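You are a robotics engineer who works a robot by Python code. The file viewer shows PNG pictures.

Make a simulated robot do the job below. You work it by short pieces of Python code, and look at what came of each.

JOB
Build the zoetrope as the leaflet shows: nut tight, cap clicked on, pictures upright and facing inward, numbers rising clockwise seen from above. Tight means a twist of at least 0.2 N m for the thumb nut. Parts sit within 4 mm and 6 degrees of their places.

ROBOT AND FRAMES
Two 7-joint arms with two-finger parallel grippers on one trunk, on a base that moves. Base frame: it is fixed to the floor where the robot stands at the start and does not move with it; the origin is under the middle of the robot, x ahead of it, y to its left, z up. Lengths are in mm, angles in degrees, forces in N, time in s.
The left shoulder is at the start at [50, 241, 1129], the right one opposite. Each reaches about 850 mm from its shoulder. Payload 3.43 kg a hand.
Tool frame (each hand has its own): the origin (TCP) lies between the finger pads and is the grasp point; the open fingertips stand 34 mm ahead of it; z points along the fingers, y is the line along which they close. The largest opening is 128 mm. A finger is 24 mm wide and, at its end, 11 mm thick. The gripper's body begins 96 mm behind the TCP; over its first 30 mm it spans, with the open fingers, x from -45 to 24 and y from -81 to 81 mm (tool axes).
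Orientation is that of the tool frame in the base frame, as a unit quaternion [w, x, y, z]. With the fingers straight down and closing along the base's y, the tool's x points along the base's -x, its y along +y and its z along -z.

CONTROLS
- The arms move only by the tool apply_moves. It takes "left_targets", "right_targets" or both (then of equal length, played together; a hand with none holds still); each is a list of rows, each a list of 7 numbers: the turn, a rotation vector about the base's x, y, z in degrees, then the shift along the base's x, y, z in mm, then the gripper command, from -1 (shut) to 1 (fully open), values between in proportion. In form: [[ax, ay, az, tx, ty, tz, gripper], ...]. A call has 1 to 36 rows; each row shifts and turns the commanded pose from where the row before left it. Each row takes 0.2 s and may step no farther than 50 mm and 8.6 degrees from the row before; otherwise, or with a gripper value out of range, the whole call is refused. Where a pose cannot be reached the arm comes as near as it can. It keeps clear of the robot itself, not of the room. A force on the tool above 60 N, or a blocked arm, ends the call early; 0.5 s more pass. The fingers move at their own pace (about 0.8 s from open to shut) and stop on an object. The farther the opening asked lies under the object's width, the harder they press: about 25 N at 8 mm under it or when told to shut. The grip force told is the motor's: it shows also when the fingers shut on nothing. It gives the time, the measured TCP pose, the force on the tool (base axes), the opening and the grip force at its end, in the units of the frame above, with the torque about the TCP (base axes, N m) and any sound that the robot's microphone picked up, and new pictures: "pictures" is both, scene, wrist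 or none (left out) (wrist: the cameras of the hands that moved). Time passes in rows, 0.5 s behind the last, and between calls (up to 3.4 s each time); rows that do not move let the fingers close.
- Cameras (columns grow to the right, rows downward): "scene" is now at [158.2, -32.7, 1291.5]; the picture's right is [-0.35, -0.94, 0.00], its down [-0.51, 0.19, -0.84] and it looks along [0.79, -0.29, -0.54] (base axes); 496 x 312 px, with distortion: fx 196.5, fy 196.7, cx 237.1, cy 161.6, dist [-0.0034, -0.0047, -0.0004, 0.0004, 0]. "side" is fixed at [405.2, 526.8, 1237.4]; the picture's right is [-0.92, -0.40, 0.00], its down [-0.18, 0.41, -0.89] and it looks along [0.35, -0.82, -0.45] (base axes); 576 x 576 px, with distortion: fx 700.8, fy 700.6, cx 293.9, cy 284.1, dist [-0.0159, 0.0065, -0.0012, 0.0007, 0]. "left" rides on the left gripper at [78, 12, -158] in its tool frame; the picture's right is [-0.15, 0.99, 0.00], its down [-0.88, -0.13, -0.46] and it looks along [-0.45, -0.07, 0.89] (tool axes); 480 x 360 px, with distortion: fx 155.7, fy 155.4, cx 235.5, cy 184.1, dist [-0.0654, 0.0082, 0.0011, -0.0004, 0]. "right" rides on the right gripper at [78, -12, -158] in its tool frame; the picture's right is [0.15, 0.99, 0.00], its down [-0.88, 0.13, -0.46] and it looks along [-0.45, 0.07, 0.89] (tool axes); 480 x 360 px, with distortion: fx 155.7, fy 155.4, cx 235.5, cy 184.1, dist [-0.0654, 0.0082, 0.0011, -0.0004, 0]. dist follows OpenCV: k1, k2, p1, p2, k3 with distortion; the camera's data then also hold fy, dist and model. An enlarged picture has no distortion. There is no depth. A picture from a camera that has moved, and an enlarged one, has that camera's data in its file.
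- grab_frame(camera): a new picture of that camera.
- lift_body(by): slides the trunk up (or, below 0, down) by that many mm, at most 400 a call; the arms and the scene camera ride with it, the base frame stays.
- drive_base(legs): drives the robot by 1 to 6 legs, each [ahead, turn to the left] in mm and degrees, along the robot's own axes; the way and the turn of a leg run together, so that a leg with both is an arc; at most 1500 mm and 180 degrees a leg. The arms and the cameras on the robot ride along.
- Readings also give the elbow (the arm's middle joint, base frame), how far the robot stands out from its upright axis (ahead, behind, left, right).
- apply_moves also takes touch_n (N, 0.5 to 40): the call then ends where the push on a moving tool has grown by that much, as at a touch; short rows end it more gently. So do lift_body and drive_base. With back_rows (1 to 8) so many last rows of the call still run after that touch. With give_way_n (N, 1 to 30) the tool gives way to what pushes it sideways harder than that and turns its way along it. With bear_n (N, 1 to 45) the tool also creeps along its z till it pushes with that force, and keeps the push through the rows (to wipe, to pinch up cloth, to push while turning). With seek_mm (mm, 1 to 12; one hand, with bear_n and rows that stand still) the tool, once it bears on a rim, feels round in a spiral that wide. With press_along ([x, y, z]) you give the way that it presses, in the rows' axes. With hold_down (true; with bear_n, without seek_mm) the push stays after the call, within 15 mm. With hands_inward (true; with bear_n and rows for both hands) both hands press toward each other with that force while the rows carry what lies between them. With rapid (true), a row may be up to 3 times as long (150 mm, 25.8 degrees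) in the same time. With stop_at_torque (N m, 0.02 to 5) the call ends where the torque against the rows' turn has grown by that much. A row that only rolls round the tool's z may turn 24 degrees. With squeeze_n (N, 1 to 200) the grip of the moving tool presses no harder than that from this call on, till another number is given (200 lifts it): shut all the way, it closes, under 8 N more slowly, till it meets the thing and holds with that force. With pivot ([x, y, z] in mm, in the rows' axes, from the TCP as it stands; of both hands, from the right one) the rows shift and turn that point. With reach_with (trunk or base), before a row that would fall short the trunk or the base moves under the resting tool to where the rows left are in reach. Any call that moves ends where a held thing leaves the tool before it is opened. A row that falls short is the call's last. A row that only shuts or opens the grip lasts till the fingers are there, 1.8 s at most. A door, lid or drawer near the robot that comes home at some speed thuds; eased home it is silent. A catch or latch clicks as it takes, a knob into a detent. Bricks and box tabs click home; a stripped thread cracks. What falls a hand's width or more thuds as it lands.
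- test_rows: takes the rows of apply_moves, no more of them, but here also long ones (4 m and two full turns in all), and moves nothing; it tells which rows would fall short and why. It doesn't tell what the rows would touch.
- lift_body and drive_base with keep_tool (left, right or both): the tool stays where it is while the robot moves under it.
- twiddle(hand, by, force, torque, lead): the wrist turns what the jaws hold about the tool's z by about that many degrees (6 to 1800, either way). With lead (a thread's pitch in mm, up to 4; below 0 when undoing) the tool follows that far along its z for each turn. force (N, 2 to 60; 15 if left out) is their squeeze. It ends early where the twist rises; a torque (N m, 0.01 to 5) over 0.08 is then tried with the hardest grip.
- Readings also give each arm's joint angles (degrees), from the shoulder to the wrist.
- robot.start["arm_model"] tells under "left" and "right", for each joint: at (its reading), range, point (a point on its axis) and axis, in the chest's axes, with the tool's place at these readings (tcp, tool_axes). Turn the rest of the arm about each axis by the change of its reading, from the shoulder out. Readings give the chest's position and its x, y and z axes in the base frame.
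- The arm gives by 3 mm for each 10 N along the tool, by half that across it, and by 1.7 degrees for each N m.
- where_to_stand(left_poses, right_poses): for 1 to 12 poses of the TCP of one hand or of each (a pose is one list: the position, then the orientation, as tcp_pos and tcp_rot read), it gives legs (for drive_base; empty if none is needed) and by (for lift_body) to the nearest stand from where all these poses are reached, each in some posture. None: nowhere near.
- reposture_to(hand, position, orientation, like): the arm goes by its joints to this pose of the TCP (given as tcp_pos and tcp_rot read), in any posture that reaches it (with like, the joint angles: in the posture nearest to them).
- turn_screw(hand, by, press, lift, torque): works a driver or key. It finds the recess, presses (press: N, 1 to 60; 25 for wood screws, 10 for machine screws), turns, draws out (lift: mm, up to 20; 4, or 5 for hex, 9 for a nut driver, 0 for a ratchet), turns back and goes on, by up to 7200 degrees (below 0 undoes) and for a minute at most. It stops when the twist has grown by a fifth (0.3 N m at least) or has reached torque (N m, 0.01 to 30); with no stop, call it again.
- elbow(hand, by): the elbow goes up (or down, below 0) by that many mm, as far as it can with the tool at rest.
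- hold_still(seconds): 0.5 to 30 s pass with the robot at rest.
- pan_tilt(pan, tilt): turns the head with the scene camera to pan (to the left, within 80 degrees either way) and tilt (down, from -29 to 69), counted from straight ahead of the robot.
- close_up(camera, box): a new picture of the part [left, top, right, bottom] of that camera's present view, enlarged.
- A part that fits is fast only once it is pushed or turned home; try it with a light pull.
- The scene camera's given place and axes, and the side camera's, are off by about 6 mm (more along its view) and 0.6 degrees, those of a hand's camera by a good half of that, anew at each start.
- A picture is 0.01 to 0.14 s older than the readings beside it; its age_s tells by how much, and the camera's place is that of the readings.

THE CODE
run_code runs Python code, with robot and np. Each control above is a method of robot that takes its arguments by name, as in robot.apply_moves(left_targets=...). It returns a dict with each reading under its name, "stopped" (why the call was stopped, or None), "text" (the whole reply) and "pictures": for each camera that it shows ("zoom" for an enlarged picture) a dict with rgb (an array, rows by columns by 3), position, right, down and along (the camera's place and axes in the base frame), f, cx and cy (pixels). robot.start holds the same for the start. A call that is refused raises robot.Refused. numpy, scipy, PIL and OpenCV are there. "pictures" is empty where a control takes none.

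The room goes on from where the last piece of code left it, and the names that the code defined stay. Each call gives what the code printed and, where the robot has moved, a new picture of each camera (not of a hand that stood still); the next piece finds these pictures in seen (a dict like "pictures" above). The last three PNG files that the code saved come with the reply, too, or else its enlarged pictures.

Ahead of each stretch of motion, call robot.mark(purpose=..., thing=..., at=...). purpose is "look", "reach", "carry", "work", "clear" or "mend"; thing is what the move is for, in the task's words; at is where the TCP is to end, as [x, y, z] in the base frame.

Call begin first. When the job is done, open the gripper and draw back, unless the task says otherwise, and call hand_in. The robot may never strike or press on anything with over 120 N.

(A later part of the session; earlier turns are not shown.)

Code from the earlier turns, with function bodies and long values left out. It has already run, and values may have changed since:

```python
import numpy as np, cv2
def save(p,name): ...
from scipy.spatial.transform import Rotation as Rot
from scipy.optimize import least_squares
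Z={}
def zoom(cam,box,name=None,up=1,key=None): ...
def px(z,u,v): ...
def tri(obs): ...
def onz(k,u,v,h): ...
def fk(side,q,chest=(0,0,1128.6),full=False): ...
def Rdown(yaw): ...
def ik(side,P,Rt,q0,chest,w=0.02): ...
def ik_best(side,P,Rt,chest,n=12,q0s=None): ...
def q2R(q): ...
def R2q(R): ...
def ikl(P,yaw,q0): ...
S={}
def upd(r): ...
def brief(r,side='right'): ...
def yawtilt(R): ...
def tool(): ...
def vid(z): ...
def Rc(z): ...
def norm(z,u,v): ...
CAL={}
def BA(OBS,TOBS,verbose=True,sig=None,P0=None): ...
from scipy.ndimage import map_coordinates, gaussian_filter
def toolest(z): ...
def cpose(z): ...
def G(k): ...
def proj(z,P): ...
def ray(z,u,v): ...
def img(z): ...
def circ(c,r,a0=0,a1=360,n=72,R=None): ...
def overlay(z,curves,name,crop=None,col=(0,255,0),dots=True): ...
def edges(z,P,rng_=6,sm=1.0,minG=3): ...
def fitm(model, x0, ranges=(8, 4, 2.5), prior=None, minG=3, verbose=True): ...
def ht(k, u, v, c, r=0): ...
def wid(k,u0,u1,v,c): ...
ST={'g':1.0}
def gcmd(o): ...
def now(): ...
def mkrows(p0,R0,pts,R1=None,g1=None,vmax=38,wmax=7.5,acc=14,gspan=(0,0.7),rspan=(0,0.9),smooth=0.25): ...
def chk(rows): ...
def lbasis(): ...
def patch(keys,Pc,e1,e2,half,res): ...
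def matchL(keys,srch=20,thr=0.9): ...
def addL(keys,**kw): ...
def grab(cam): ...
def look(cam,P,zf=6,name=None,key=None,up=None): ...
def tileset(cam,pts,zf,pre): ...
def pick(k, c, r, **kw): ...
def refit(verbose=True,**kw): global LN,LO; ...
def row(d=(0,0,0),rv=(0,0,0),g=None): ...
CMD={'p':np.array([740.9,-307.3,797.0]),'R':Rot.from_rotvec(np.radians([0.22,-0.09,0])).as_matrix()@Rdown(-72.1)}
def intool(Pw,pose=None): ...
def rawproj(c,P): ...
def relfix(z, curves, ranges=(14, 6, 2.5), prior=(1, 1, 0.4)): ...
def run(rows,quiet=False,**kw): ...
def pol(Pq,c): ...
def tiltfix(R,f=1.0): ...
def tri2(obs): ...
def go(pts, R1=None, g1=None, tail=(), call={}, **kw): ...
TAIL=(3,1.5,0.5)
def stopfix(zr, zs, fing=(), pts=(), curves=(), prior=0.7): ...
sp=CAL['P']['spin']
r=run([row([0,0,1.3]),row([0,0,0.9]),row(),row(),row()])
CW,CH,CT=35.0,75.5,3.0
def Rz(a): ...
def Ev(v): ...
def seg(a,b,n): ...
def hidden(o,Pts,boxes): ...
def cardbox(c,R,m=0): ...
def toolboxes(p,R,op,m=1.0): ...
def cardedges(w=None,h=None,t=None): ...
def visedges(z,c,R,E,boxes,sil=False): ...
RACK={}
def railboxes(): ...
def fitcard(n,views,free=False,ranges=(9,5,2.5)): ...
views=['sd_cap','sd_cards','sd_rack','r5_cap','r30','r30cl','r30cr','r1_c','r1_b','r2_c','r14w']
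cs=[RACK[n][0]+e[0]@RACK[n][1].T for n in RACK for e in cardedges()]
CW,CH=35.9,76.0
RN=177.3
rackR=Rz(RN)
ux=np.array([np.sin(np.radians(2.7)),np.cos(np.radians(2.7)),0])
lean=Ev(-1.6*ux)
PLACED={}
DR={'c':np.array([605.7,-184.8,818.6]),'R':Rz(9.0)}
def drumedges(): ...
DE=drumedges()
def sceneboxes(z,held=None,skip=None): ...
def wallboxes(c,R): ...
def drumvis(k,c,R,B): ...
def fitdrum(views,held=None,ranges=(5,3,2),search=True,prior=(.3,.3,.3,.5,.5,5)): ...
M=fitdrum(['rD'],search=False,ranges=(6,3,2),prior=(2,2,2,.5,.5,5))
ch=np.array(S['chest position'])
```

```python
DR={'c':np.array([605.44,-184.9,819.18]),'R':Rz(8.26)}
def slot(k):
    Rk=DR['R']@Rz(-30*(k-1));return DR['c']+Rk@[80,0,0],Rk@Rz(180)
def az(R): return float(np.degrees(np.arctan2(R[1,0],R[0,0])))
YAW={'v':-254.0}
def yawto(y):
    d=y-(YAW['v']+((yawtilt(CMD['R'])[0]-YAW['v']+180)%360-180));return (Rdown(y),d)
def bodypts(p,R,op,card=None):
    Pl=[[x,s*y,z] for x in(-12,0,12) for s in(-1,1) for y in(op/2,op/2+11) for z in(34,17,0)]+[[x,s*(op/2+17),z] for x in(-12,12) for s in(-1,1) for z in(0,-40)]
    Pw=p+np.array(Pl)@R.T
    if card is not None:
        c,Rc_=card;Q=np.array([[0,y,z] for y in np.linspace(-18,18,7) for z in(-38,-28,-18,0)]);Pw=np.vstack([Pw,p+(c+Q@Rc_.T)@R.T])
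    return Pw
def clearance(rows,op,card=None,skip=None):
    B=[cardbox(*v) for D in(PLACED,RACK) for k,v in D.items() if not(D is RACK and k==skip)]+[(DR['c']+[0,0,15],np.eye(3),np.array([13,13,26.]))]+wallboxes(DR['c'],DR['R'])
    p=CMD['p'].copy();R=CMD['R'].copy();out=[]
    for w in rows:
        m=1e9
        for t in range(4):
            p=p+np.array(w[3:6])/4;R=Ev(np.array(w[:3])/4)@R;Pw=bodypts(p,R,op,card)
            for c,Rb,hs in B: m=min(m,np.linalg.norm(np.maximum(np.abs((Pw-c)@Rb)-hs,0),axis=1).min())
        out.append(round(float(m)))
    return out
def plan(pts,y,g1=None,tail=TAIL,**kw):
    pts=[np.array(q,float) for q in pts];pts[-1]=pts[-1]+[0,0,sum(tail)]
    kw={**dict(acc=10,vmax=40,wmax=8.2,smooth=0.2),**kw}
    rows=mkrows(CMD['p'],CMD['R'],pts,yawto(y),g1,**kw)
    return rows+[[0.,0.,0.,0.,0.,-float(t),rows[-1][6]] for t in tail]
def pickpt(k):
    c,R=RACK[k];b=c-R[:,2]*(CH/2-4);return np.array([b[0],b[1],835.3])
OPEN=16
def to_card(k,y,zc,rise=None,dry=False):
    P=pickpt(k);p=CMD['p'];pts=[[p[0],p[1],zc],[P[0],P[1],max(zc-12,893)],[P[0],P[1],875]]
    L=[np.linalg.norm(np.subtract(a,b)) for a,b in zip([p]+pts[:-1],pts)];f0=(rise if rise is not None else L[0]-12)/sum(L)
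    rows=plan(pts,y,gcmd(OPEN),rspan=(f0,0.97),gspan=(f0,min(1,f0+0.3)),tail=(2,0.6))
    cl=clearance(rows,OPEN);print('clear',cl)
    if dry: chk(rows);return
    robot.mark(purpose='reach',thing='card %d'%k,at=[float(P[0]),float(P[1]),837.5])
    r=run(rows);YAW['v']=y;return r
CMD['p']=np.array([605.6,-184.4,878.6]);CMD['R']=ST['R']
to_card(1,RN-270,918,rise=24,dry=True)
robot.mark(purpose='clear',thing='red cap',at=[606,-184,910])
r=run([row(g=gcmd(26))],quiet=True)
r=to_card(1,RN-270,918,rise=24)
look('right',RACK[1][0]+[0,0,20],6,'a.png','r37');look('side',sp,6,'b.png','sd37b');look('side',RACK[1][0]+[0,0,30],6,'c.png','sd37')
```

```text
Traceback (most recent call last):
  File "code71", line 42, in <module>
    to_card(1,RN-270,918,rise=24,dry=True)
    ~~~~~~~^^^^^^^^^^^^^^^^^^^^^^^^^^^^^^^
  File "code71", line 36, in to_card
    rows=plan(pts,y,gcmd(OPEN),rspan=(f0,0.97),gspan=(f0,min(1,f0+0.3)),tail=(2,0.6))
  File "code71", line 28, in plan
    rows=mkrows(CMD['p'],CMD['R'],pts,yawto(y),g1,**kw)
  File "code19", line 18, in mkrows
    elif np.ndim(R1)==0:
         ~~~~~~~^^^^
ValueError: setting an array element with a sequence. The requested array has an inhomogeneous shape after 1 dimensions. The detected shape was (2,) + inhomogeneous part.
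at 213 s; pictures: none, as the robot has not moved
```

```python
def mkrows(p0,R0,pts,R1=None,g1=None,vmax=38,wmax=7.5,acc=14,gspan=(0,0.7),rspan=(0,0.9),smooth=0.25):
    W=[np.asarray(p0,float)]
    for p in pts:
        if np.linalg.norm(np.asarray(p)-W[-1])>0.05: W.append(np.asarray(p,float))
    D=[W[0]]
    for i in range(1,len(W)-1):
        a,b,c=W[i-1],W[i],W[i+1];d=min(np.linalg.norm(b-a)*0.5,np.linalg.norm(c-b)*0.5,smooth*100)
        u=b+(a-b)/np.linalg.norm(a-b)*d;v=b+(c-b)/np.linalg.norm(c-b)*d
        for t in np.linspace(0,1,12): D.append((1-t)**2*u+2*t*(1-t)*b+t*t*v)
    D.append(W[-1]);D=np.array(D);s=np.r_[0,np.cumsum(np.linalg.norm(np.diff(D,axis=0),axis=1))];L=s[-1]
    if R1 is None: rv=np.zeros(3);dy=0
    elif isinstance(R1,tuple): dy=R1[1];rv=Rot.from_matrix(Rz(-dy)@R1[0]@R0.T).as_rotvec()
    else: rv=Rot.from_matrix(R1@R0.T).as_rotvec();dy=0
    A=abs(dy)+np.degrees(np.linalg.norm(rv));u=np.linspace(0,1,801);ds=L/800
    w=gaussian_filter(((u>=rspan[0])&(u<=rspan[1])).astype(float),12,mode='nearest');f=np.cumsum(w)/w.sum();f=(f-f[0])/(f[-1]-f[0])
    v=np.minimum(vmax,wmax*ds/(np.gradient(f)*A+1e-9))
    v=np.minimum(v,np.sqrt(2*acc*np.maximum(np.minimum(u,1-u)*L,ds/4)))
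    for i in range(1,801): v[i]=min(v[i],np.sqrt(v[i-1]**2+2*acc*ds))
    for i in range(799,-1,-1): v[i]=min(v[i],np.sqrt(v[i+1]**2+2*acc*ds))
    T=np.r_[0,np.cumsum(ds/((v[1:]+v[:-1])/2))];n=int(np.ceil(T[-1]));c=np.interp(np.linspace(0,T[-1],n+1),T,u);f=np.interp(c,u,f)
    Pp=np.stack([np.interp(c*L,s,D[:,j]) for j in range(3)],1)
    Rs=[Rot.from_euler('z',dy*t,degrees=True)*Rot.from_rotvec(rv*t) for t in f]
    g0=ST['g'];g1=g0 if g1 is None else g1;gf=np.clip((c-gspan[0])/(gspan[1]-gspan[0]),0,1)
    return [list(map(float,np.r_[np.degrees((Rs[i+1]*Rs[i].inv()).as_rotvec()),Pp[i+1]-Pp[i],g0+(g1-g0)*(1 if gf[i+1]>0.3 else 0)])) for i in range(n)]
def to_card(k,y,zc,rise=None,dry=False):
    P=pickpt(k);p=CMD['p'];pts=[[p[0],p[1],zc],[P[0],P[1],max(zc-12,893)],[P[0],P[1],875]]
    L=[np.linalg.norm(np.subtract(a,b)) for a,b in zip([p]+pts[:-1],pts)];f0=(rise if rise is not None else L[0]-12)/sum(L)
    rows=plan(pts,y,gcmd(OPEN),rspan=(f0,0.95),gspan=(f0,min(1,f0+0.3)),tail=(2,0.6))
    cl=clearance(rows,OPEN);print('clear',cl)
    if dry: chk(rows);return rows
    robot.mark(purpose='reach',thing='card %d'%k,at=[float(P[0]),float(P[1]),837.5])
    r=run(rows);YAW['v']=y;return r
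print(np.round(to_card(1,RN-270,918,rise=24,dry=True),1))
```

```text
clear [0, 0, 7, 18, 22, 22, 22, 23, 27, 35, 44, 54, 59, 55, 49, 44, 41, 39, 38, 38, 36, 27, 15, 9, 8, 7]
test 26 every row is in reach
[[  0.    0.    0.    0.    0.    5.5  -1. ]
 [ -0.    0.    0.4   0.    0.   14.5  -1. ]
 [ -0.    0.    7.1   2.4   2.2  12.2  -1. ]
 [ -0.    0.    7.9   6.7   6.    5.6  -1. ]
 [ -0.    0.    7.9   8.    7.2   0.3  -0.8]
 [ -0.    0.    7.9   8.    7.2  -0.6  -0.8]
 [ -0.   -0.    7.9   8.    7.2  -0.6  -0.8]
 [ -0.   -0.    7.9   8.    7.2  -0.6  -0.8]
 [ -0.   -0.    7.9   8.    7.2  -0.6  -0.8]
 [ -0.   -0.    7.9   8.    7.2  -0.6  -0.8]
 [ -0.   -0.    7.9   8.    7.2  -0.6  -0.8]
 [ -0.   -0.    7.9   8.    7.2  -0.6  -0.8]
 [ -0.   -0.    7.9   8.    7.2  -0.6  -0.8]
 [ -0.   -0.    7.9   8.    7.2  -0.6  -0.8]
 [ -0.   -0.    7.9   8.    7.2  -0.6  -0.8]
 [ -0.   -0.    7.9   8.    7.2  -0.6  -0.8]
 [ -0.   -0.    7.9   8.    7.2  -0.6  -0.8]
 [  0.   -0.    7.9   8.    7.2  -0.6  -0.8]
 [  0.   -0.    7.9   8.    7.2  -0.6  -0.8]
 [  0.   -0.    7.9   8.    7.2  -0.6  -0.8]
 [  0.   -0.    7.9   7.8   7.   -2.2  -0.8]
 [  0.   -0.    7.9   4.5   4.   -8.7  -0.8]
 [  0.   -0.    4.    0.3   0.3 -13.1  -0.8]
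 [  0.   -0.    0.    0.    0.   -5.5  -0.8]
 [  0.    0.    0.    0.    0.   -2.   -0.8]
 [  0.    0.    0.    0.    0.   -0.6  -0.8]]
at 213 s; pictures: scene, side
```

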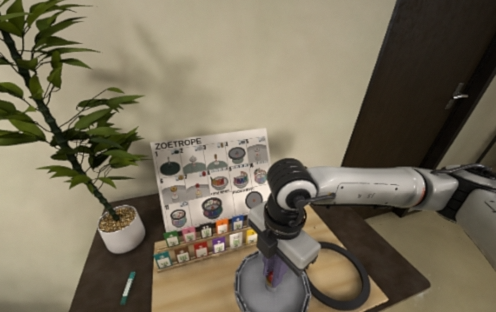

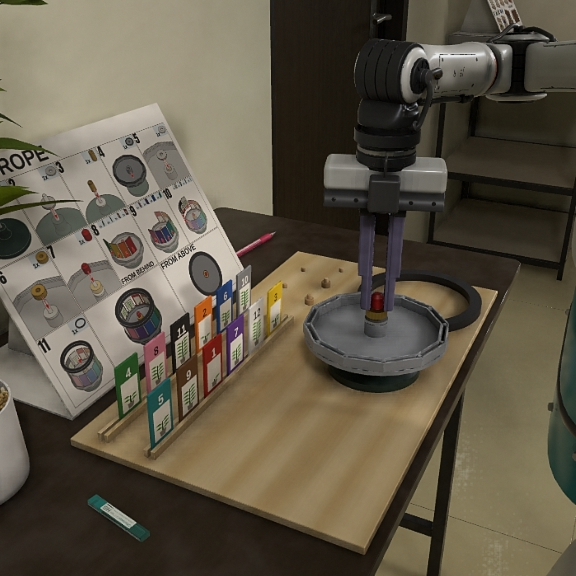

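```python
robot.mark(purpose='clear',thing='red cap',at=[606,-184,910])
r=run([row(g=gcmd(26))],quiet=True)
r=to_card(1,RN-270,918,rise=24)
look('right',RACK[1][0]+[0,0,20],6,'a.png','r37');look('side',sp,6,'b.png','sd37b');look('side',RACK[1][0]+[0,0,30],6,'c.png','sd37')
```

```text
clear [0, 0, 7, 18, 22, 22, 22, 23, 27, 35, 44, 54, 59, 55, 49, 44, 41, 39, 38, 38, 36, 27, 15, 9, 8, 7]
t 219.3 stop None pos [757.2, -50.2, 876.7] yaw/tilt (-93.32, [-0.25, -0.07]) F [0.2, 0.0, -0.7] T [0.01, -0.02, 0.01] open 15.7 grip 0.2 q [82.4, 16.4, -81.9, 81.5, -97.9, 94.7, -22.6]
   > right joints allow a turn about the tool's z of: [200.0, -150.0]
   est [756.1  -50.28 876.74] (-93.28, [-0.13, 0.09]) minus cmd [ 0.14 -0.88  1.74] [ 0.09  0.13 -0.58]
at 219 s; pictures: scene, right, side, a.png, b.png, c.png
```

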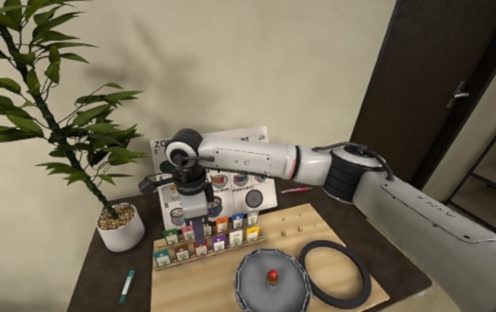

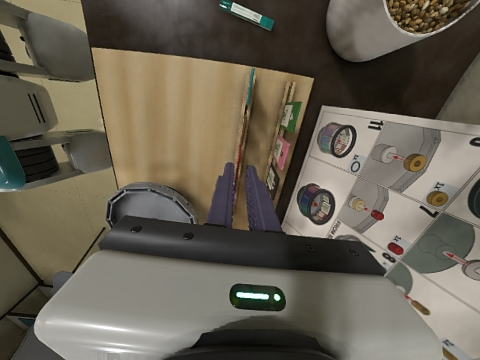

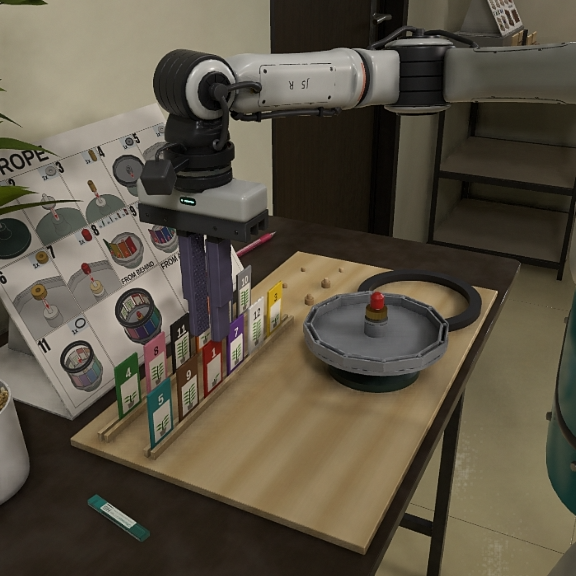

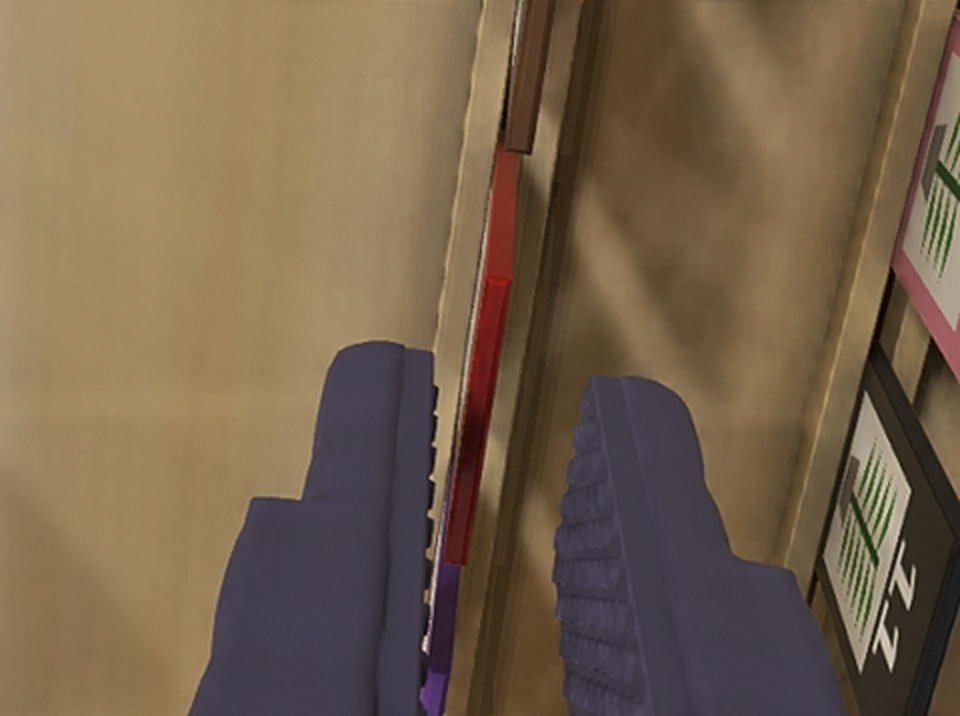

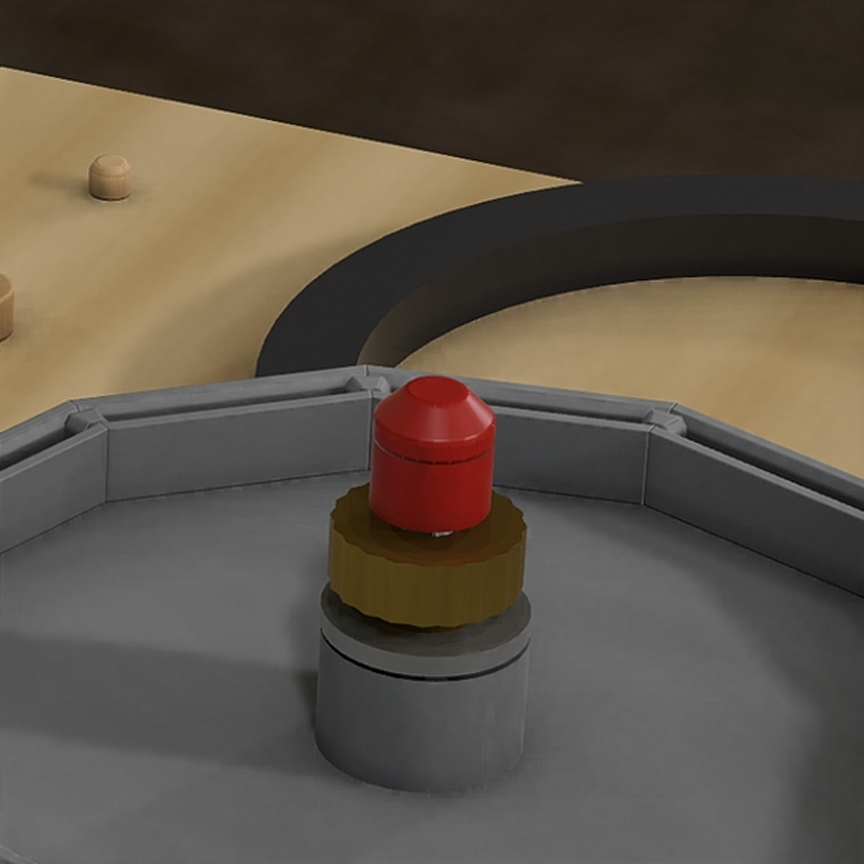

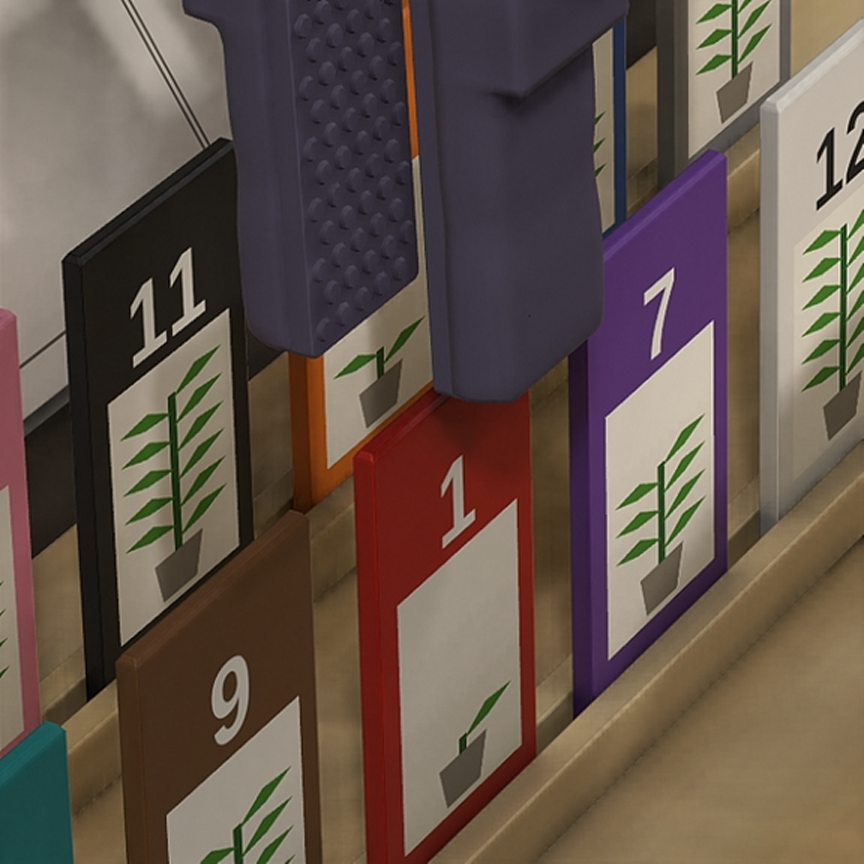

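```python
def gradim(z):
    z=G(z)
    if '_gc' not in z:
        g=gaussian_filter(img(z).astype(np.float32),(1.5,1.5,0));z['_gc']=(np.gradient(g,axis=1),np.gradient(g,axis=0))
    return z['_gc']
def coarse(curves,axes,lim,step,cap=8):
    # best shift of the curves [(view,points)] over a grid along the given axes
    gs=np.meshgrid(*[np.arange(-l,l+1e-6,step) for l in lim],indexing='ij');sh=sum(g.ravel()[:,None]*np.asarray(a) for g,a in zip(gs,axes));sc=np.zeros(len(sh))
    for k,Pw in curves:
        gx,gy=gradim(k);uv=proj(k,Pw[None]+sh[:,None]);t=uv[0,-1]-uv[0,0];t/=np.linalg.norm(t)
        iu=np.clip(np.round(uv[...,0]).astype(int),0,gx.shape[1]-1);iv=np.clip(np.round(uv[...,1]).astype(int),0,gx.shape[0]-1)
        sc+=np.sqrt(np.minimum(np.linalg.norm(gx[iv,iu]*-t[1]+gy[iv,iu]*t[0],axis=-1),cap)).sum(1)
    return sh[sc.argmax()]
def cardtop(k,z,name=None):
    c,R=RACK[k];h=CH/2-0.4
    L=[seg([s*1.5,-16,h-0.3],[s*1.5,16,h-0.3],14) for s in(-1,1)]+[seg([-1.1,s*(CW/2-0.1),h],[1.1,s*(CW/2-0.1),h],6) for s in(-1,1)]
    cv=[(z,c+l@R.T) for l in L];s=coarse(cv,[R[:,0],R[:,1]],[3,3],0.15)
    if name: overlay(z,[q+s for _,q in cv],name,(c+R[:,2]*38,220))
    return s
s=cardtop(1,'r37','a.png');print(s,onz('r37',499,279,835.3),onz('r37',456,564,835.3))
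def grip(k,s):
    P=pickpt(k)+s*[1,1,0];d=P+[0,0,2.2]-ST['p'];print('pick shift',d.round(2));dz=d[2]
    dyaw=(RN-270-yawtilt(ST['R'])[0]+90)%180-90
    rows=[row([d[0]*0.6,d[1]*0.6,-5],[0,0,dyaw*0.7]),row([d[0]*0.4,d[1]*0.4,-13]),row([0,0,dz+25.5]),row([0,0,-6]),row([0,0,-1.5]),row(g=-1)]
    return run(rows)
```

```text
[-0.163907   -0.29260375 -0.00418825] [754.63431736 -31.63236311 835.3       ] [753.04364096 -67.28718415 835.3       ]
at 219 s; pictures: a.png
```

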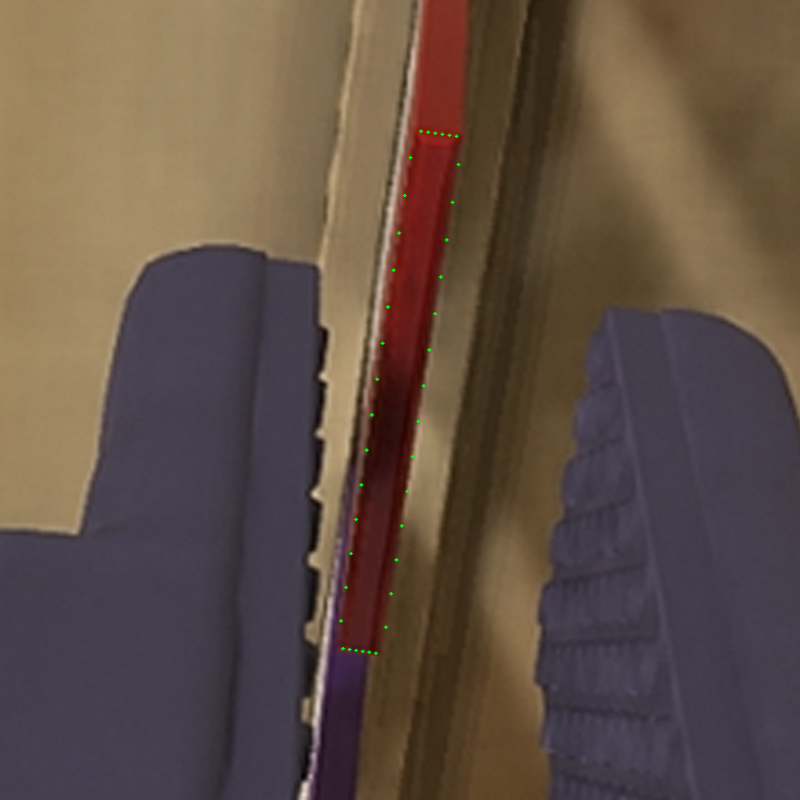

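```python
HELD={}
def heldworld(p=None,R=None):
    p=ST['p'] if p is None else p;R=ST['R'] if R is None else R
    return p+R@HELD['c'],R@HELD['R']
def take(k,s,opt):
    r=grip(k,s)
    sg=-1 if opt=='A' else 1
    HELD.update(k=k,c=np.array([0,0,40.2]),R=np.array([[0,sg,0],[sg,0,0],[0,0,-1.]]).T,opt=opt)
    HELD['src']=RACK.pop(k);return r
def placeyaw(k,near):
    y=az(slot(k)[1])+(90 if HELD['opt']=='A' else -90);return near+((y-near+180)%360-180)
def carry(k,near,zc,dry=False,hover=4.0,via=None):
    y=placeyaw(k,near);m,Rs=slot(k);tgt=m+[0,0,hover+CH/2]-Rdown(y)@HELD['c'];p=CMD['p']
    pts=[[p[0],p[1],max(zc-25,935)]]+(via or [])+[[tgt[0],tgt[1],zc],tgt]
    L=[np.linalg.norm(np.subtract(a,b)) for a,b in zip([p]+pts[:-1],pts)]
    rows=plan(pts,y,rspan=((L[0]-25)/sum(L),(sum(L[:-1])+2)/sum(L)),tail=(2.5,1.2,0.4))
    print('yaw',round(y,1),'clear',clearance(rows,3,(HELD['c'],HELD['R'])))
    if dry: chk(rows);return rows
    robot.mark(purpose='carry',thing='card %d, into its slot in the drum'%k,at=[float(tgt[0]),float(tgt[1]),float(tgt[2]-hover-12)])
    r=run(rows);YAW['v']=y;return r
r=take(1,s,'A')
CMD['p']=CMD['p']+0.5*(ST['p']-CMD['p'])
r=carry(1,-90,935)
m,Rs=slot(1)
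look('right',m+[0,0,10],6,'a.png','c_r');look('side',m+[0,0,25],6,'b.png','c_s');look('right',DR['c'],2.4,'c.png','c_rw');look('side',DR['c'],3.6,None,'c_sw');
```

```text
pick shift [ -0.31   0.59 -39.24]
t 221.3 stop None pos [755.5, -49.5, 837.6] yaw/tilt (-92.84, [0.0, 0.0]) F [2.5, -0.3, -0.6] T [-0.01, -0.21, -0.01] open 2.0 grip 24.4 q [78.9, 16.3, -84.2, 80.9, -100.8, 90.9, -23.4]
   > right joints allow a turn about the tool's z of: [210.0, -150.0]
   est [755.95 -50.08 836.79] (-92.81, [0.04, 0.08]) minus cmd [ 0.3  -1.28  1.03] [ 0.08 -0.04 -0.52]
yaw -81.7 clear [14, 14, 14, 14, 10, 23, 33, 39, 28, 14, 9, 6, 5, 4]
t 224.4 stop None pos [683.4, -172.4, 901.7] yaw/tilt (-82.3, [0.1, -0.24]) F [0.4, 0.4, -0.2] T [0.0, 0.0, 0.05] open 2.1 grip 24.8 q [81.7, 42.4, -77.9, 110.3, -93.8, 98.3, -30.9]
   > right joints allow a turn about the tool's z of: [200.0, -140.0]
   est [ 683.49 -173.14  902.86] (-82.29, [0.11, -0.15]) minus cmd [-1.12  0.26  1.48] [-0.15 -0.11 -0.55]
at 224 s; pictures: scene, right, side, a.png, b.png, c.png
```

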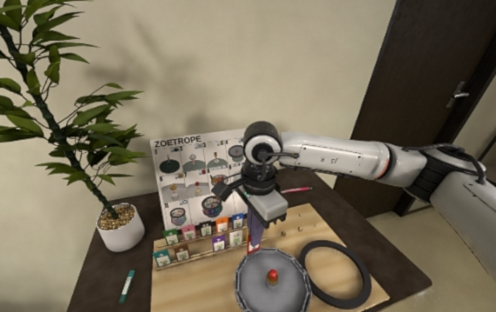

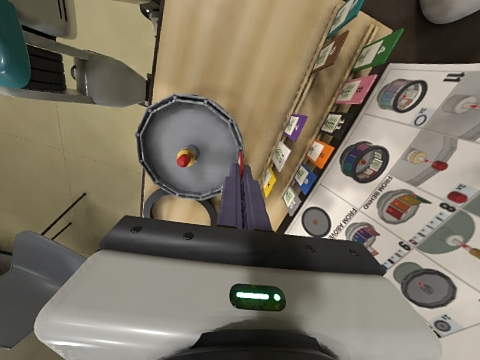

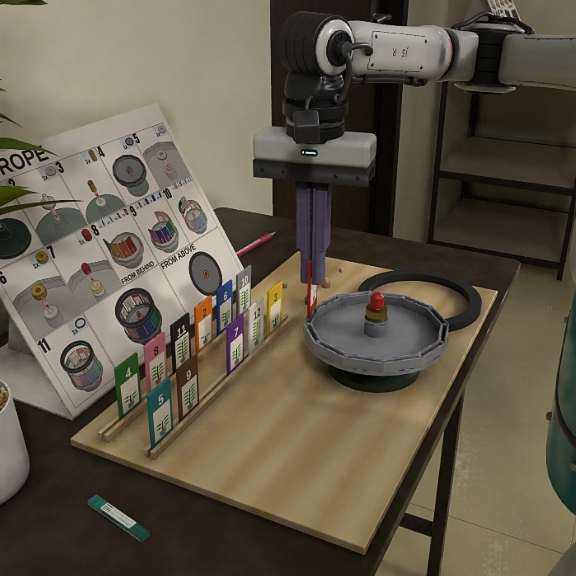

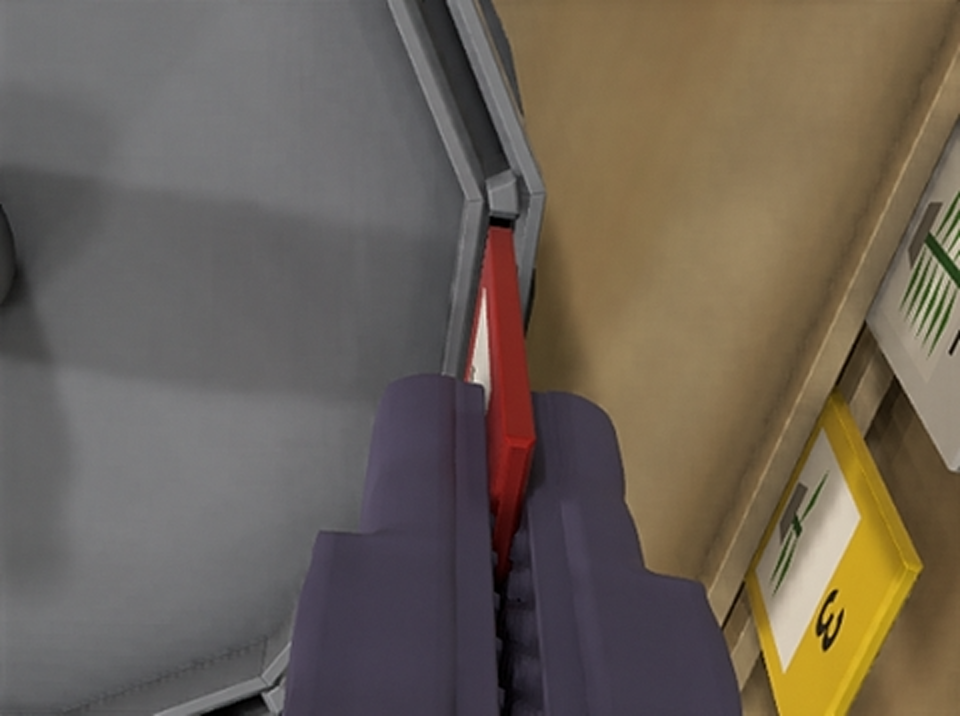

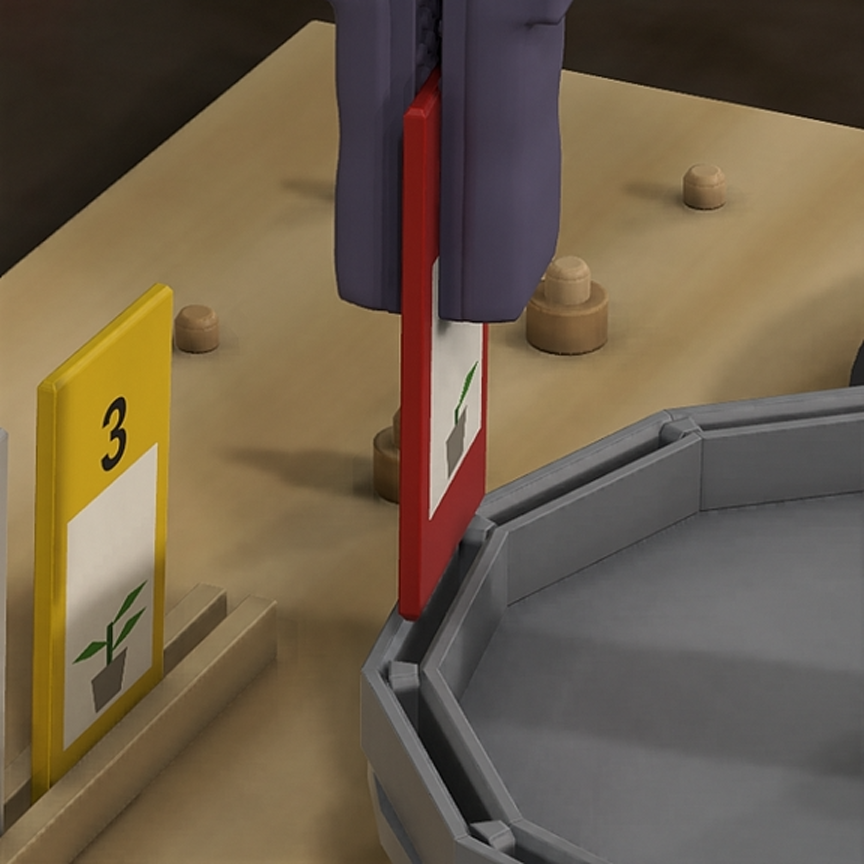

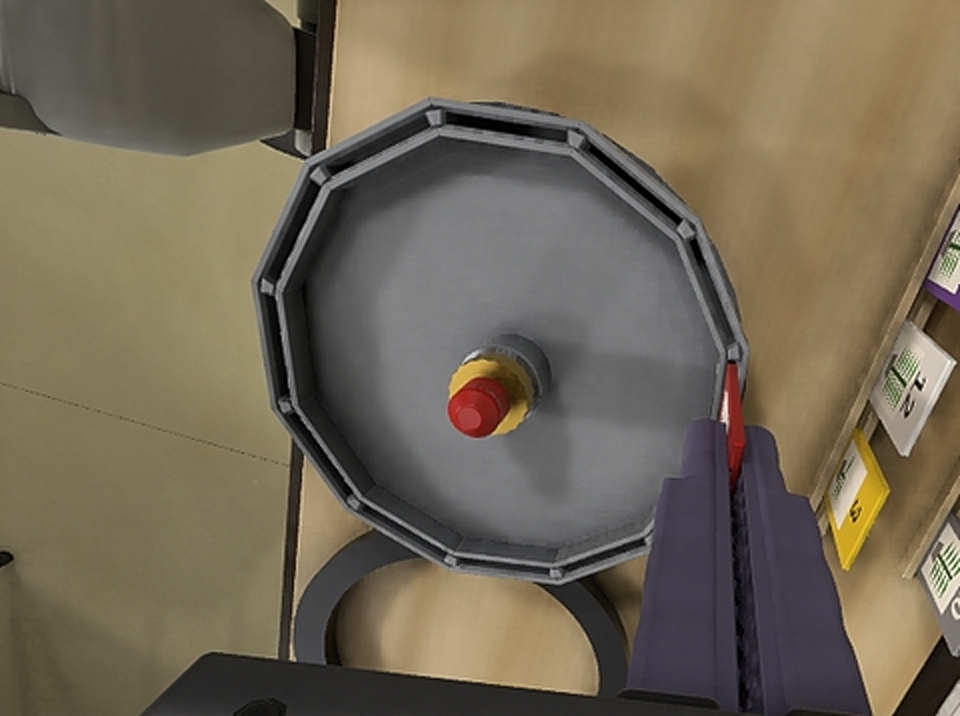

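```python
CE=cardedges()
def joint(k,show=True,search=True):
    m,Rs=slot(k)
    look('right',m+[0,0,10],6,None,'c_r');look('side',m+[0,0,25],6,None,'c_s');look('right',DR['c'],2.4,None,'c_rw');look('side',DR['c'],3.6,None,'c_sw')
    CAL['T'].pop(Z['c_r']['t'],None);p,R=toolest(Z['c_r']);ST['p'],ST['R']=p,R
    fitdrum(['c_sw'],held=heldworld(),prior=(.15,.15,.3,.3,.3,5),search=search)
    c0,R0=DR['c'].copy(),DR['R'].copy();hc,hR=HELD['c'].copy(),HELD['R'].copy();x=np.zeros(15)
    def unp(x): return c0+x[:3],Ev(x[3:6])@R0,x[6:9],p+R@(hc+x[9:12]),R@Ev(x[12:15])@hR
    def vis(x):
        dc,dR,dt,cc,cR=unp(x);V=[]
        for v in['c_r','c_rw','c_s','c_sw']:
            hand=v[2]=='r';o=-dt if hand else 0*dt
            ST['p']=p if hand else p+dt
            B=sceneboxes(v,(cc if hand else cc+dt,cR))
            V+=[('d',v,i,ok) for _,i,ok in drumvis(v,dc+o,dR,B)]
            if len(v)==3:
                B=sceneboxes(v)+wallboxes(dc+o,dR);V+=[('c',v,i,ok) for i,ok in visedges(v,cc if hand else cc+dt,cR,CE,B,sil=not hand)]
        ST['p']=p;return V
    def mk(V):
        def model(x):
            dc,dR,dt,cc,cR=unp(x);out=[]
            for ty,v,i,ok in V:
                hand=v[2]=='r'
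                out.append((v,(dc-dt*hand+DE[i][0][ok]@dR.T) if ty=='d' else (cc+dt*(not hand)+CE[i][0][ok]@cR.T)))
            return out
        return model
    V=vis(x)
    sel=lambda f:mk([v for v in V if f(v)])(x)
    x[6:9]=-coarse(sel(lambda v:v[0]=='d' and v[1][2]=='r'),np.eye(3),[2.4,2.4,1.8],0.3)
    cs=sel(lambda v:v[0]=='c' and v[1]=='c_r');s=coarse(cs,[R[:,0],R[:,2]],[1.6,1.6],0.2);x[9:12]=R.T@s
    rayd=p+R@[18,0,60]-cpose(Z['c_r'])[0];rayd/=np.linalg.norm(rayd)
    cs=sel(lambda v:v[0]=='c' and v[1]=='c_s')
    xs=x.copy()
    for rg in(7,4,2.5):
        V=vis(x);model=mk(V);E=[edges(z,P,rg if len(z)==3 else rg*0.6,minG=1.2) for z,P in model(x)]
        pr=np.array([.3,.3,.3,.4,.4,2, .8,.8,.8, .8,.12,.8,.15,.3,.3])
        def f(y): return np.concatenate([((proj(z,P)-e[0])*e[1]).sum(1)[e[2]]*0.5 for (z,P),e in zip(model(y),E)]+[y/pr*1.0])
        sol=least_squares(f,x,loss='soft_l1',f_scale=0.4,max_nfev=15);x=sol.x
    dc,dR,dt,cc,cR=unp(x);DR['c'],DR['R']=dc,dR;HELD['c']=hc+x[9:12];HELD['R']=Ev(x[12:15])@hR
    m,Rs=slot(k);cc=cc+dt;b=cc-cR[:,2]*CH/2
    rv=np.degrees(Rot.from_matrix(Rs@cR.T).as_rotvec());loc=Rs.T@(b-m)
    print('drum',dc.round(2),'az %.2f'%az(dR),'tilt',np.degrees(dR[:2,2]).round(2),'| tool d',dt.round(2),'| held',HELD['c'].round(2),x[12:15].round(2),'| med',np.median(np.abs(sol.fun*2)).round(2))
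    print('card foot in slot frame (inward, along, up)',loc.round(2),'turn needed',rv.round(2))
    if show:
        M=model(x);a=overlay('c_r',[P for z,P in M if z=='c_r'],None,(m-dt+cR[:,1]*0+[0,0,15],230));b_=overlay('c_s',[P for z,P in M if z=='c_s'],None,(m+[0,0,12],230))
        save(np.hstack([a,b_]),'a.png')
    CAL['T'][Z['c_r']['t']]=(p+dt,R);ST['p']=p+dt
    return b,m,rv
b,m,rv=joint(1)
```

```text
drum [ 605.43 -185.06  819.06] az 8.26 tilt [-0.08  0.05] n 36
drum [ 605.43 -185.29  818.93] az 8.23 tilt [-0.05  0.04] | tool d [ 0.42 -0.05 -1.29] | held [ 0.32  0.23 39.64] [-0.07 -0.31 -1.  ] | med 0.42
card foot in slot frame (inward, along, up) [ 0.19 -0.61  4.93] turn needed [ 0.41  0.17 -0.48]
at 224 s; pictures: a.png
```

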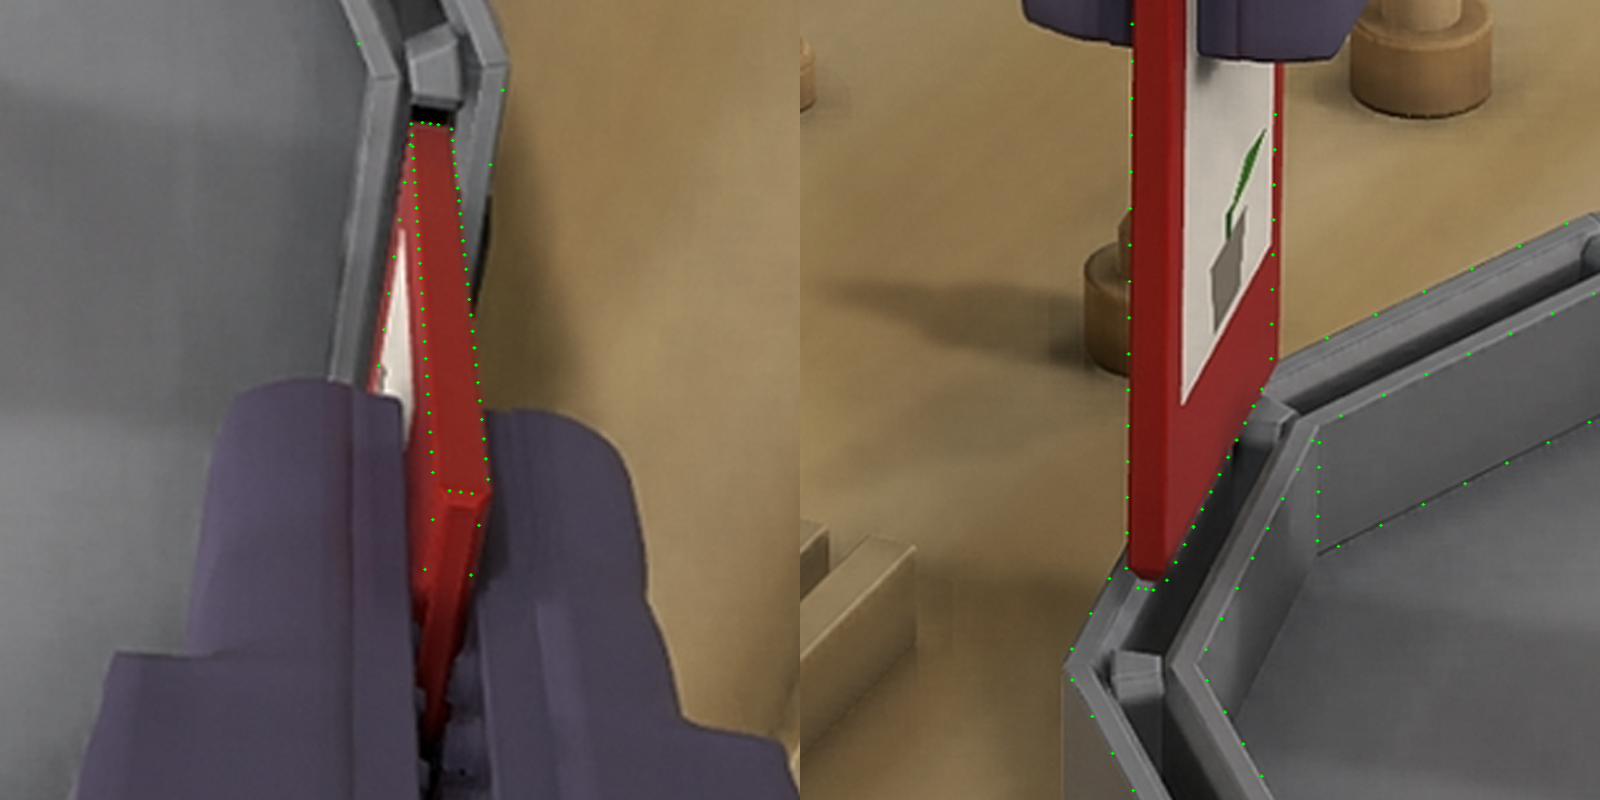

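```python
def edges(z,P,rng_=6,sm=1.0,minG=3):
    z=G(z);key='_g%.1f'%sm
    if key not in z: z[key]=gaussian_filter(img(z).astype(np.float32),(sm,sm,0))
    im=z[key];uv=proj(z,P);t=np.gradient(uv,axis=0);t/=np.linalg.norm(t,axis=1)[:,None]+1e-9;nn=np.stack([-t[:,1],t[:,0]],1)
    s=np.arange(-rng_-1,rng_+1.01,0.25);pr=0
    for off in(-1.5,0,1.5):
        Q=uv[:,None]+s[None,:,None]*nn[:,None]+off*t[:,None]
        pr=pr+np.stack([map_coordinates(im[...,c],[Q[...,1],Q[...,0]],order=1,mode='nearest') for c in range(3)],-1)/3
    g=np.linalg.norm(pr[:,8:]-pr[:,:-8],axis=2)/2;ss=s[4:-4]
    pk=np.zeros_like(g,bool);pk[:,1:-1]=(g[:,1:-1]>=g[:,:-2])&(g[:,1:-1]>g[:,2:])&(g[:,1:-1]>minG)
    sc=np.where(pk,np.sqrt(np.minimum(g,12))*np.exp(-0.5*(ss/(0.8*rng_))**2),0);i=sc.argmax(1)
    ok=(sc.max(1)>0)&(uv[:,0]>3)&(uv[:,1]>3)&(uv[:,0]<im.shape[1]-4)&(uv[:,1]<im.shape[0]-4)
    return uv+ss[i][:,None]*nn,nn,ok
def drumedges():
    E=[];t15=np.tan(np.radians(15))
    for k in range(12):
        Rk=Rz(30*k);n=Rk[:,0]
        for a,z_,f in[(85,0,1),(75,0,-1),(75,-12,-1)]: E.append((seg([a,-a*t15+2,z_],[a,a*t15-2,z_],14)@Rk.T,n*f,z_,'h'))
        for a,f in[(85,1),(75,-1)]: E.append((seg([a,a*t15,-1.5],[a,a*t15,-10.5],6)@Rk.T,Rz(30*k+15)[:,0]*f,-1,'v'))
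    return E
DE=drumedges()
def drumvis(k,c,R,B):
    o=cpose(G(k))[0];out=[];H,W=G(k)['rgb'].shape[:2];up=G(k)['up'];B=B+wallboxes(c,R)
    for i,(Pl,n,z_,ty) in enumerate(DE):
        Pw=c+Pl@R.T;v=o-Pw.mean(0);v/=np.linalg.norm(v);fr=v@(R@n)
        if z_<0 and fr<0.25: continue
        uv=proj(k,Pw);ok=~hidden(o,Pw,B)&(uv[:,0]>8)&(uv[:,1]>8)&(uv[:,0]<W*up-8)&(uv[:,1]<H*up-8)
        if ok.sum()>=2: out.append((k,i,ok))
    return out
# picture border on the face, from card 7 in the rack
c7,R7=RACK[7]
def onface(k,u,v):
    o,d=ray(k,u,v);q=o+d*((c7+R7[:,0]*1.5-o)@R7[:,0])/(d@R7[:,0]);return ((q-c7)@R7).round(1)
print([onface('sd29c',*a) for a in[(516,326),(623,231),(519,570),(625,471)]],[onface('r29c',*a) for a in[(162,150),(392,271),(421,391)]])
def cardedges():
    w=CW/2;h=CH/2;t=CT/2;E=[]
    for sx in(-1,1):
        for sy in(-1,1): E.append((seg([sx*t,sy*w,-h+2],[sx*t,sy*w,h-2],30),[sx,0,0],[0,sy,0]))
        for sz in(-1,1): E.append((seg([sx*t,-w+2,sz*(h-0.9)],[sx*t,w-2,sz*(h-0.9)],14),[sx,0,0],[0,0,sz]))
    for sy in(-1,1):
        for sz in(-1,1): E.append((seg([-t+0.5,sy*w,sz*(h-0.9)],[t-0.5,sy*w,sz*(h-0.9)],8),[0,sy,0],[0,0,sz]))
    for sy in(-1,1): E.append((seg([t,sy*15,-22],[t,sy*15,12],16),[1,0,0],[-1e-3,0,0]))
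    return E
CE=cardedges()
import inspect
src_pr=np.array([.3,.3,.3,.4,.4,2, .8,.8,.8, .8,.05,.8,.03,.2,.03])
def joint(k,show=True,search=True):
    m,Rs=slot(k)
    look('right',m+[0,0,10],6,None,'c_r');look('side',m+[0,0,25],6,None,'c_s');look('right',DR['c'],2.4,None,'c_rw');look('side',DR['c'],3.6,None,'c_sw')
    CAL['T'].pop(Z['c_r']['t'],None);p,R=toolest(Z['c_r']);ST['p'],ST['R']=p,R
    fitdrum(['c_sw'],held=heldworld(),prior=(.15,.15,.3,.3,.3,5),search=search)
    c0,R0=DR['c'].copy(),DR['R'].copy();hc,hR=HELD['c'].copy(),HELD['R'].copy();x=np.zeros(15)
    def unp(x): return c0+x[:3],Ev(x[3:6])@R0,x[6:9],p+R@(hc+x[9:12]),R@Ev(x[12:15])@hR
    def vis(x):
        dc,dR,dt,cc,cR=unp(x);V=[]
        for v in['c_r','c_rw','c_s','c_sw']:
            hand=v[2]=='r';o=-dt if hand else 0*dt
            ST['p']=p if hand else p+dt
            B=sceneboxes(v,(cc if hand else cc+dt,cR))
            V+=[('d',v,i,ok) for _,i,ok in drumvis(v,dc+o,dR,B)]
            if len(v)==3:
                B=sceneboxes(v)+wallboxes(dc+o,dR);V+=[('c',v,i,ok) for i,ok in visedges(v,cc if hand else cc+dt,cR,CE,B,sil=not hand) if not(hand and i>=12)]
        ST['p']=p;return V
    def mk(V):
        def model(x):
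            dc,dR,dt,cc,cR=unp(x);out=[]
            for ty,v,i,ok in V:
                hand=v[2]=='r'
                out.append((v,(dc-dt*hand+DE[i][0][ok]@dR.T) if ty=='d' else (cc+dt*(not hand)+CE[i][0][ok]@cR.T)))
            return out
        return model
    V=vis(x)
    sel=lambda f:mk([v for v in V if f(v)])(x)
    x[6:9]=-coarse(sel(lambda v:v[0]=='d' and v[1][2]=='r'),np.eye(3),[2.4,2.4,2.1],0.3)
    s=coarse(sel(lambda v:v[0]=='c'),[R[:,0],R[:,2]],[1.6,1.6],0.2);x[9:12]=R.T@s
    for rg in(7,4,2.5):
        V=vis(x);model=mk(V);E=[edges(z,P,rg if len(z)==3 else rg*0.6,minG=1.2) for z,P in model(x)]
        wt=[0.5*(0.45 if len(v[1])==4 else 1) for v in V]
        def f(y): return np.concatenate([((proj(z,P)-e[0])*e[1]).sum(1)[e[2]]*w for (z,P),e,w in zip(model(y),E,wt)]+[y/src_pr])
        sol=least_squares(f,x,loss='soft_l1',f_scale=0.4,max_nfev=15);x=sol.x
    dc,dR,dt,cc,cR=unp(x);DR['c'],DR['R']=dc,dR;HELD['c']=hc+x[9:12];HELD['R']=Ev(x[12:15])@hR
    m,Rs=slot(k);cc=cc+dt;b=cc-cR[:,2]*CH/2
    rv=np.degrees(Rot.from_matrix(Rs@cR.T).as_rotvec());loc=Rs.T@(b-m)
    print('drum',dc.round(2),'az %.2f'%az(dR),'tilt',np.degrees(dR[:2,2]).round(2),'| tool d',dt.round(2),'| held',HELD['c'].round(2),x[12:15].round(2),'| med',np.median(np.abs(sol.fun*2)).round(2))
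    print('card foot in slot frame (inward, along, up)',loc.round(2),'turn needed',rv.round(2))
    if show:
        M=model(x);a=overlay('c_r',[P for z,P in M if z=='c_r'],None,(m-dt+[0,0,5],230));b_=overlay('c_s',[P for z,P in M if z=='c_s'],None,(m+[0,0,12],230))
        save(np.hstack([a,b_]),'a.png')
    CAL['T'][Z['c_r']['t']]=(p+dt,R);ST['p']=p+dt
    return b,m,rv
HELD.update(c=np.array([0,0,40.2]),R=np.array([[0,-1,0],[-1,0,0],[0,0,-1.]]).T)
b,m,rv=joint(1)
```

```text
[array([  1.5, -13.1,  13.5]), array([ 1.5, 14.6, 13.3]), array([  1.5, -13.5, -24.3]), array([  1.5,  14.5, -24.8])] [array([  1.5, -14.3,  13. ]), array([ 1.5, 14. , 13.2]), array([  1.5,  14.1, -23.7])]
drum [ 605.5  -185.38  818.86] az 8.26 tilt [-0.06  0.08] n 37
drum [ 605.44 -185.43  818.83] az 8.27 tilt [-0.03  0.05] | tool d [ 0.42 -0.1  -1.31] | held [ 0.11 -0.01 39.48] [-0.   -0.04 -0.  ] | med 0.22
card foot in slot frame (inward, along, up) [ 0.48 -0.63  5.21] turn needed [0.15 0.09 0.56]
at 224 s; pictures: a.png
```

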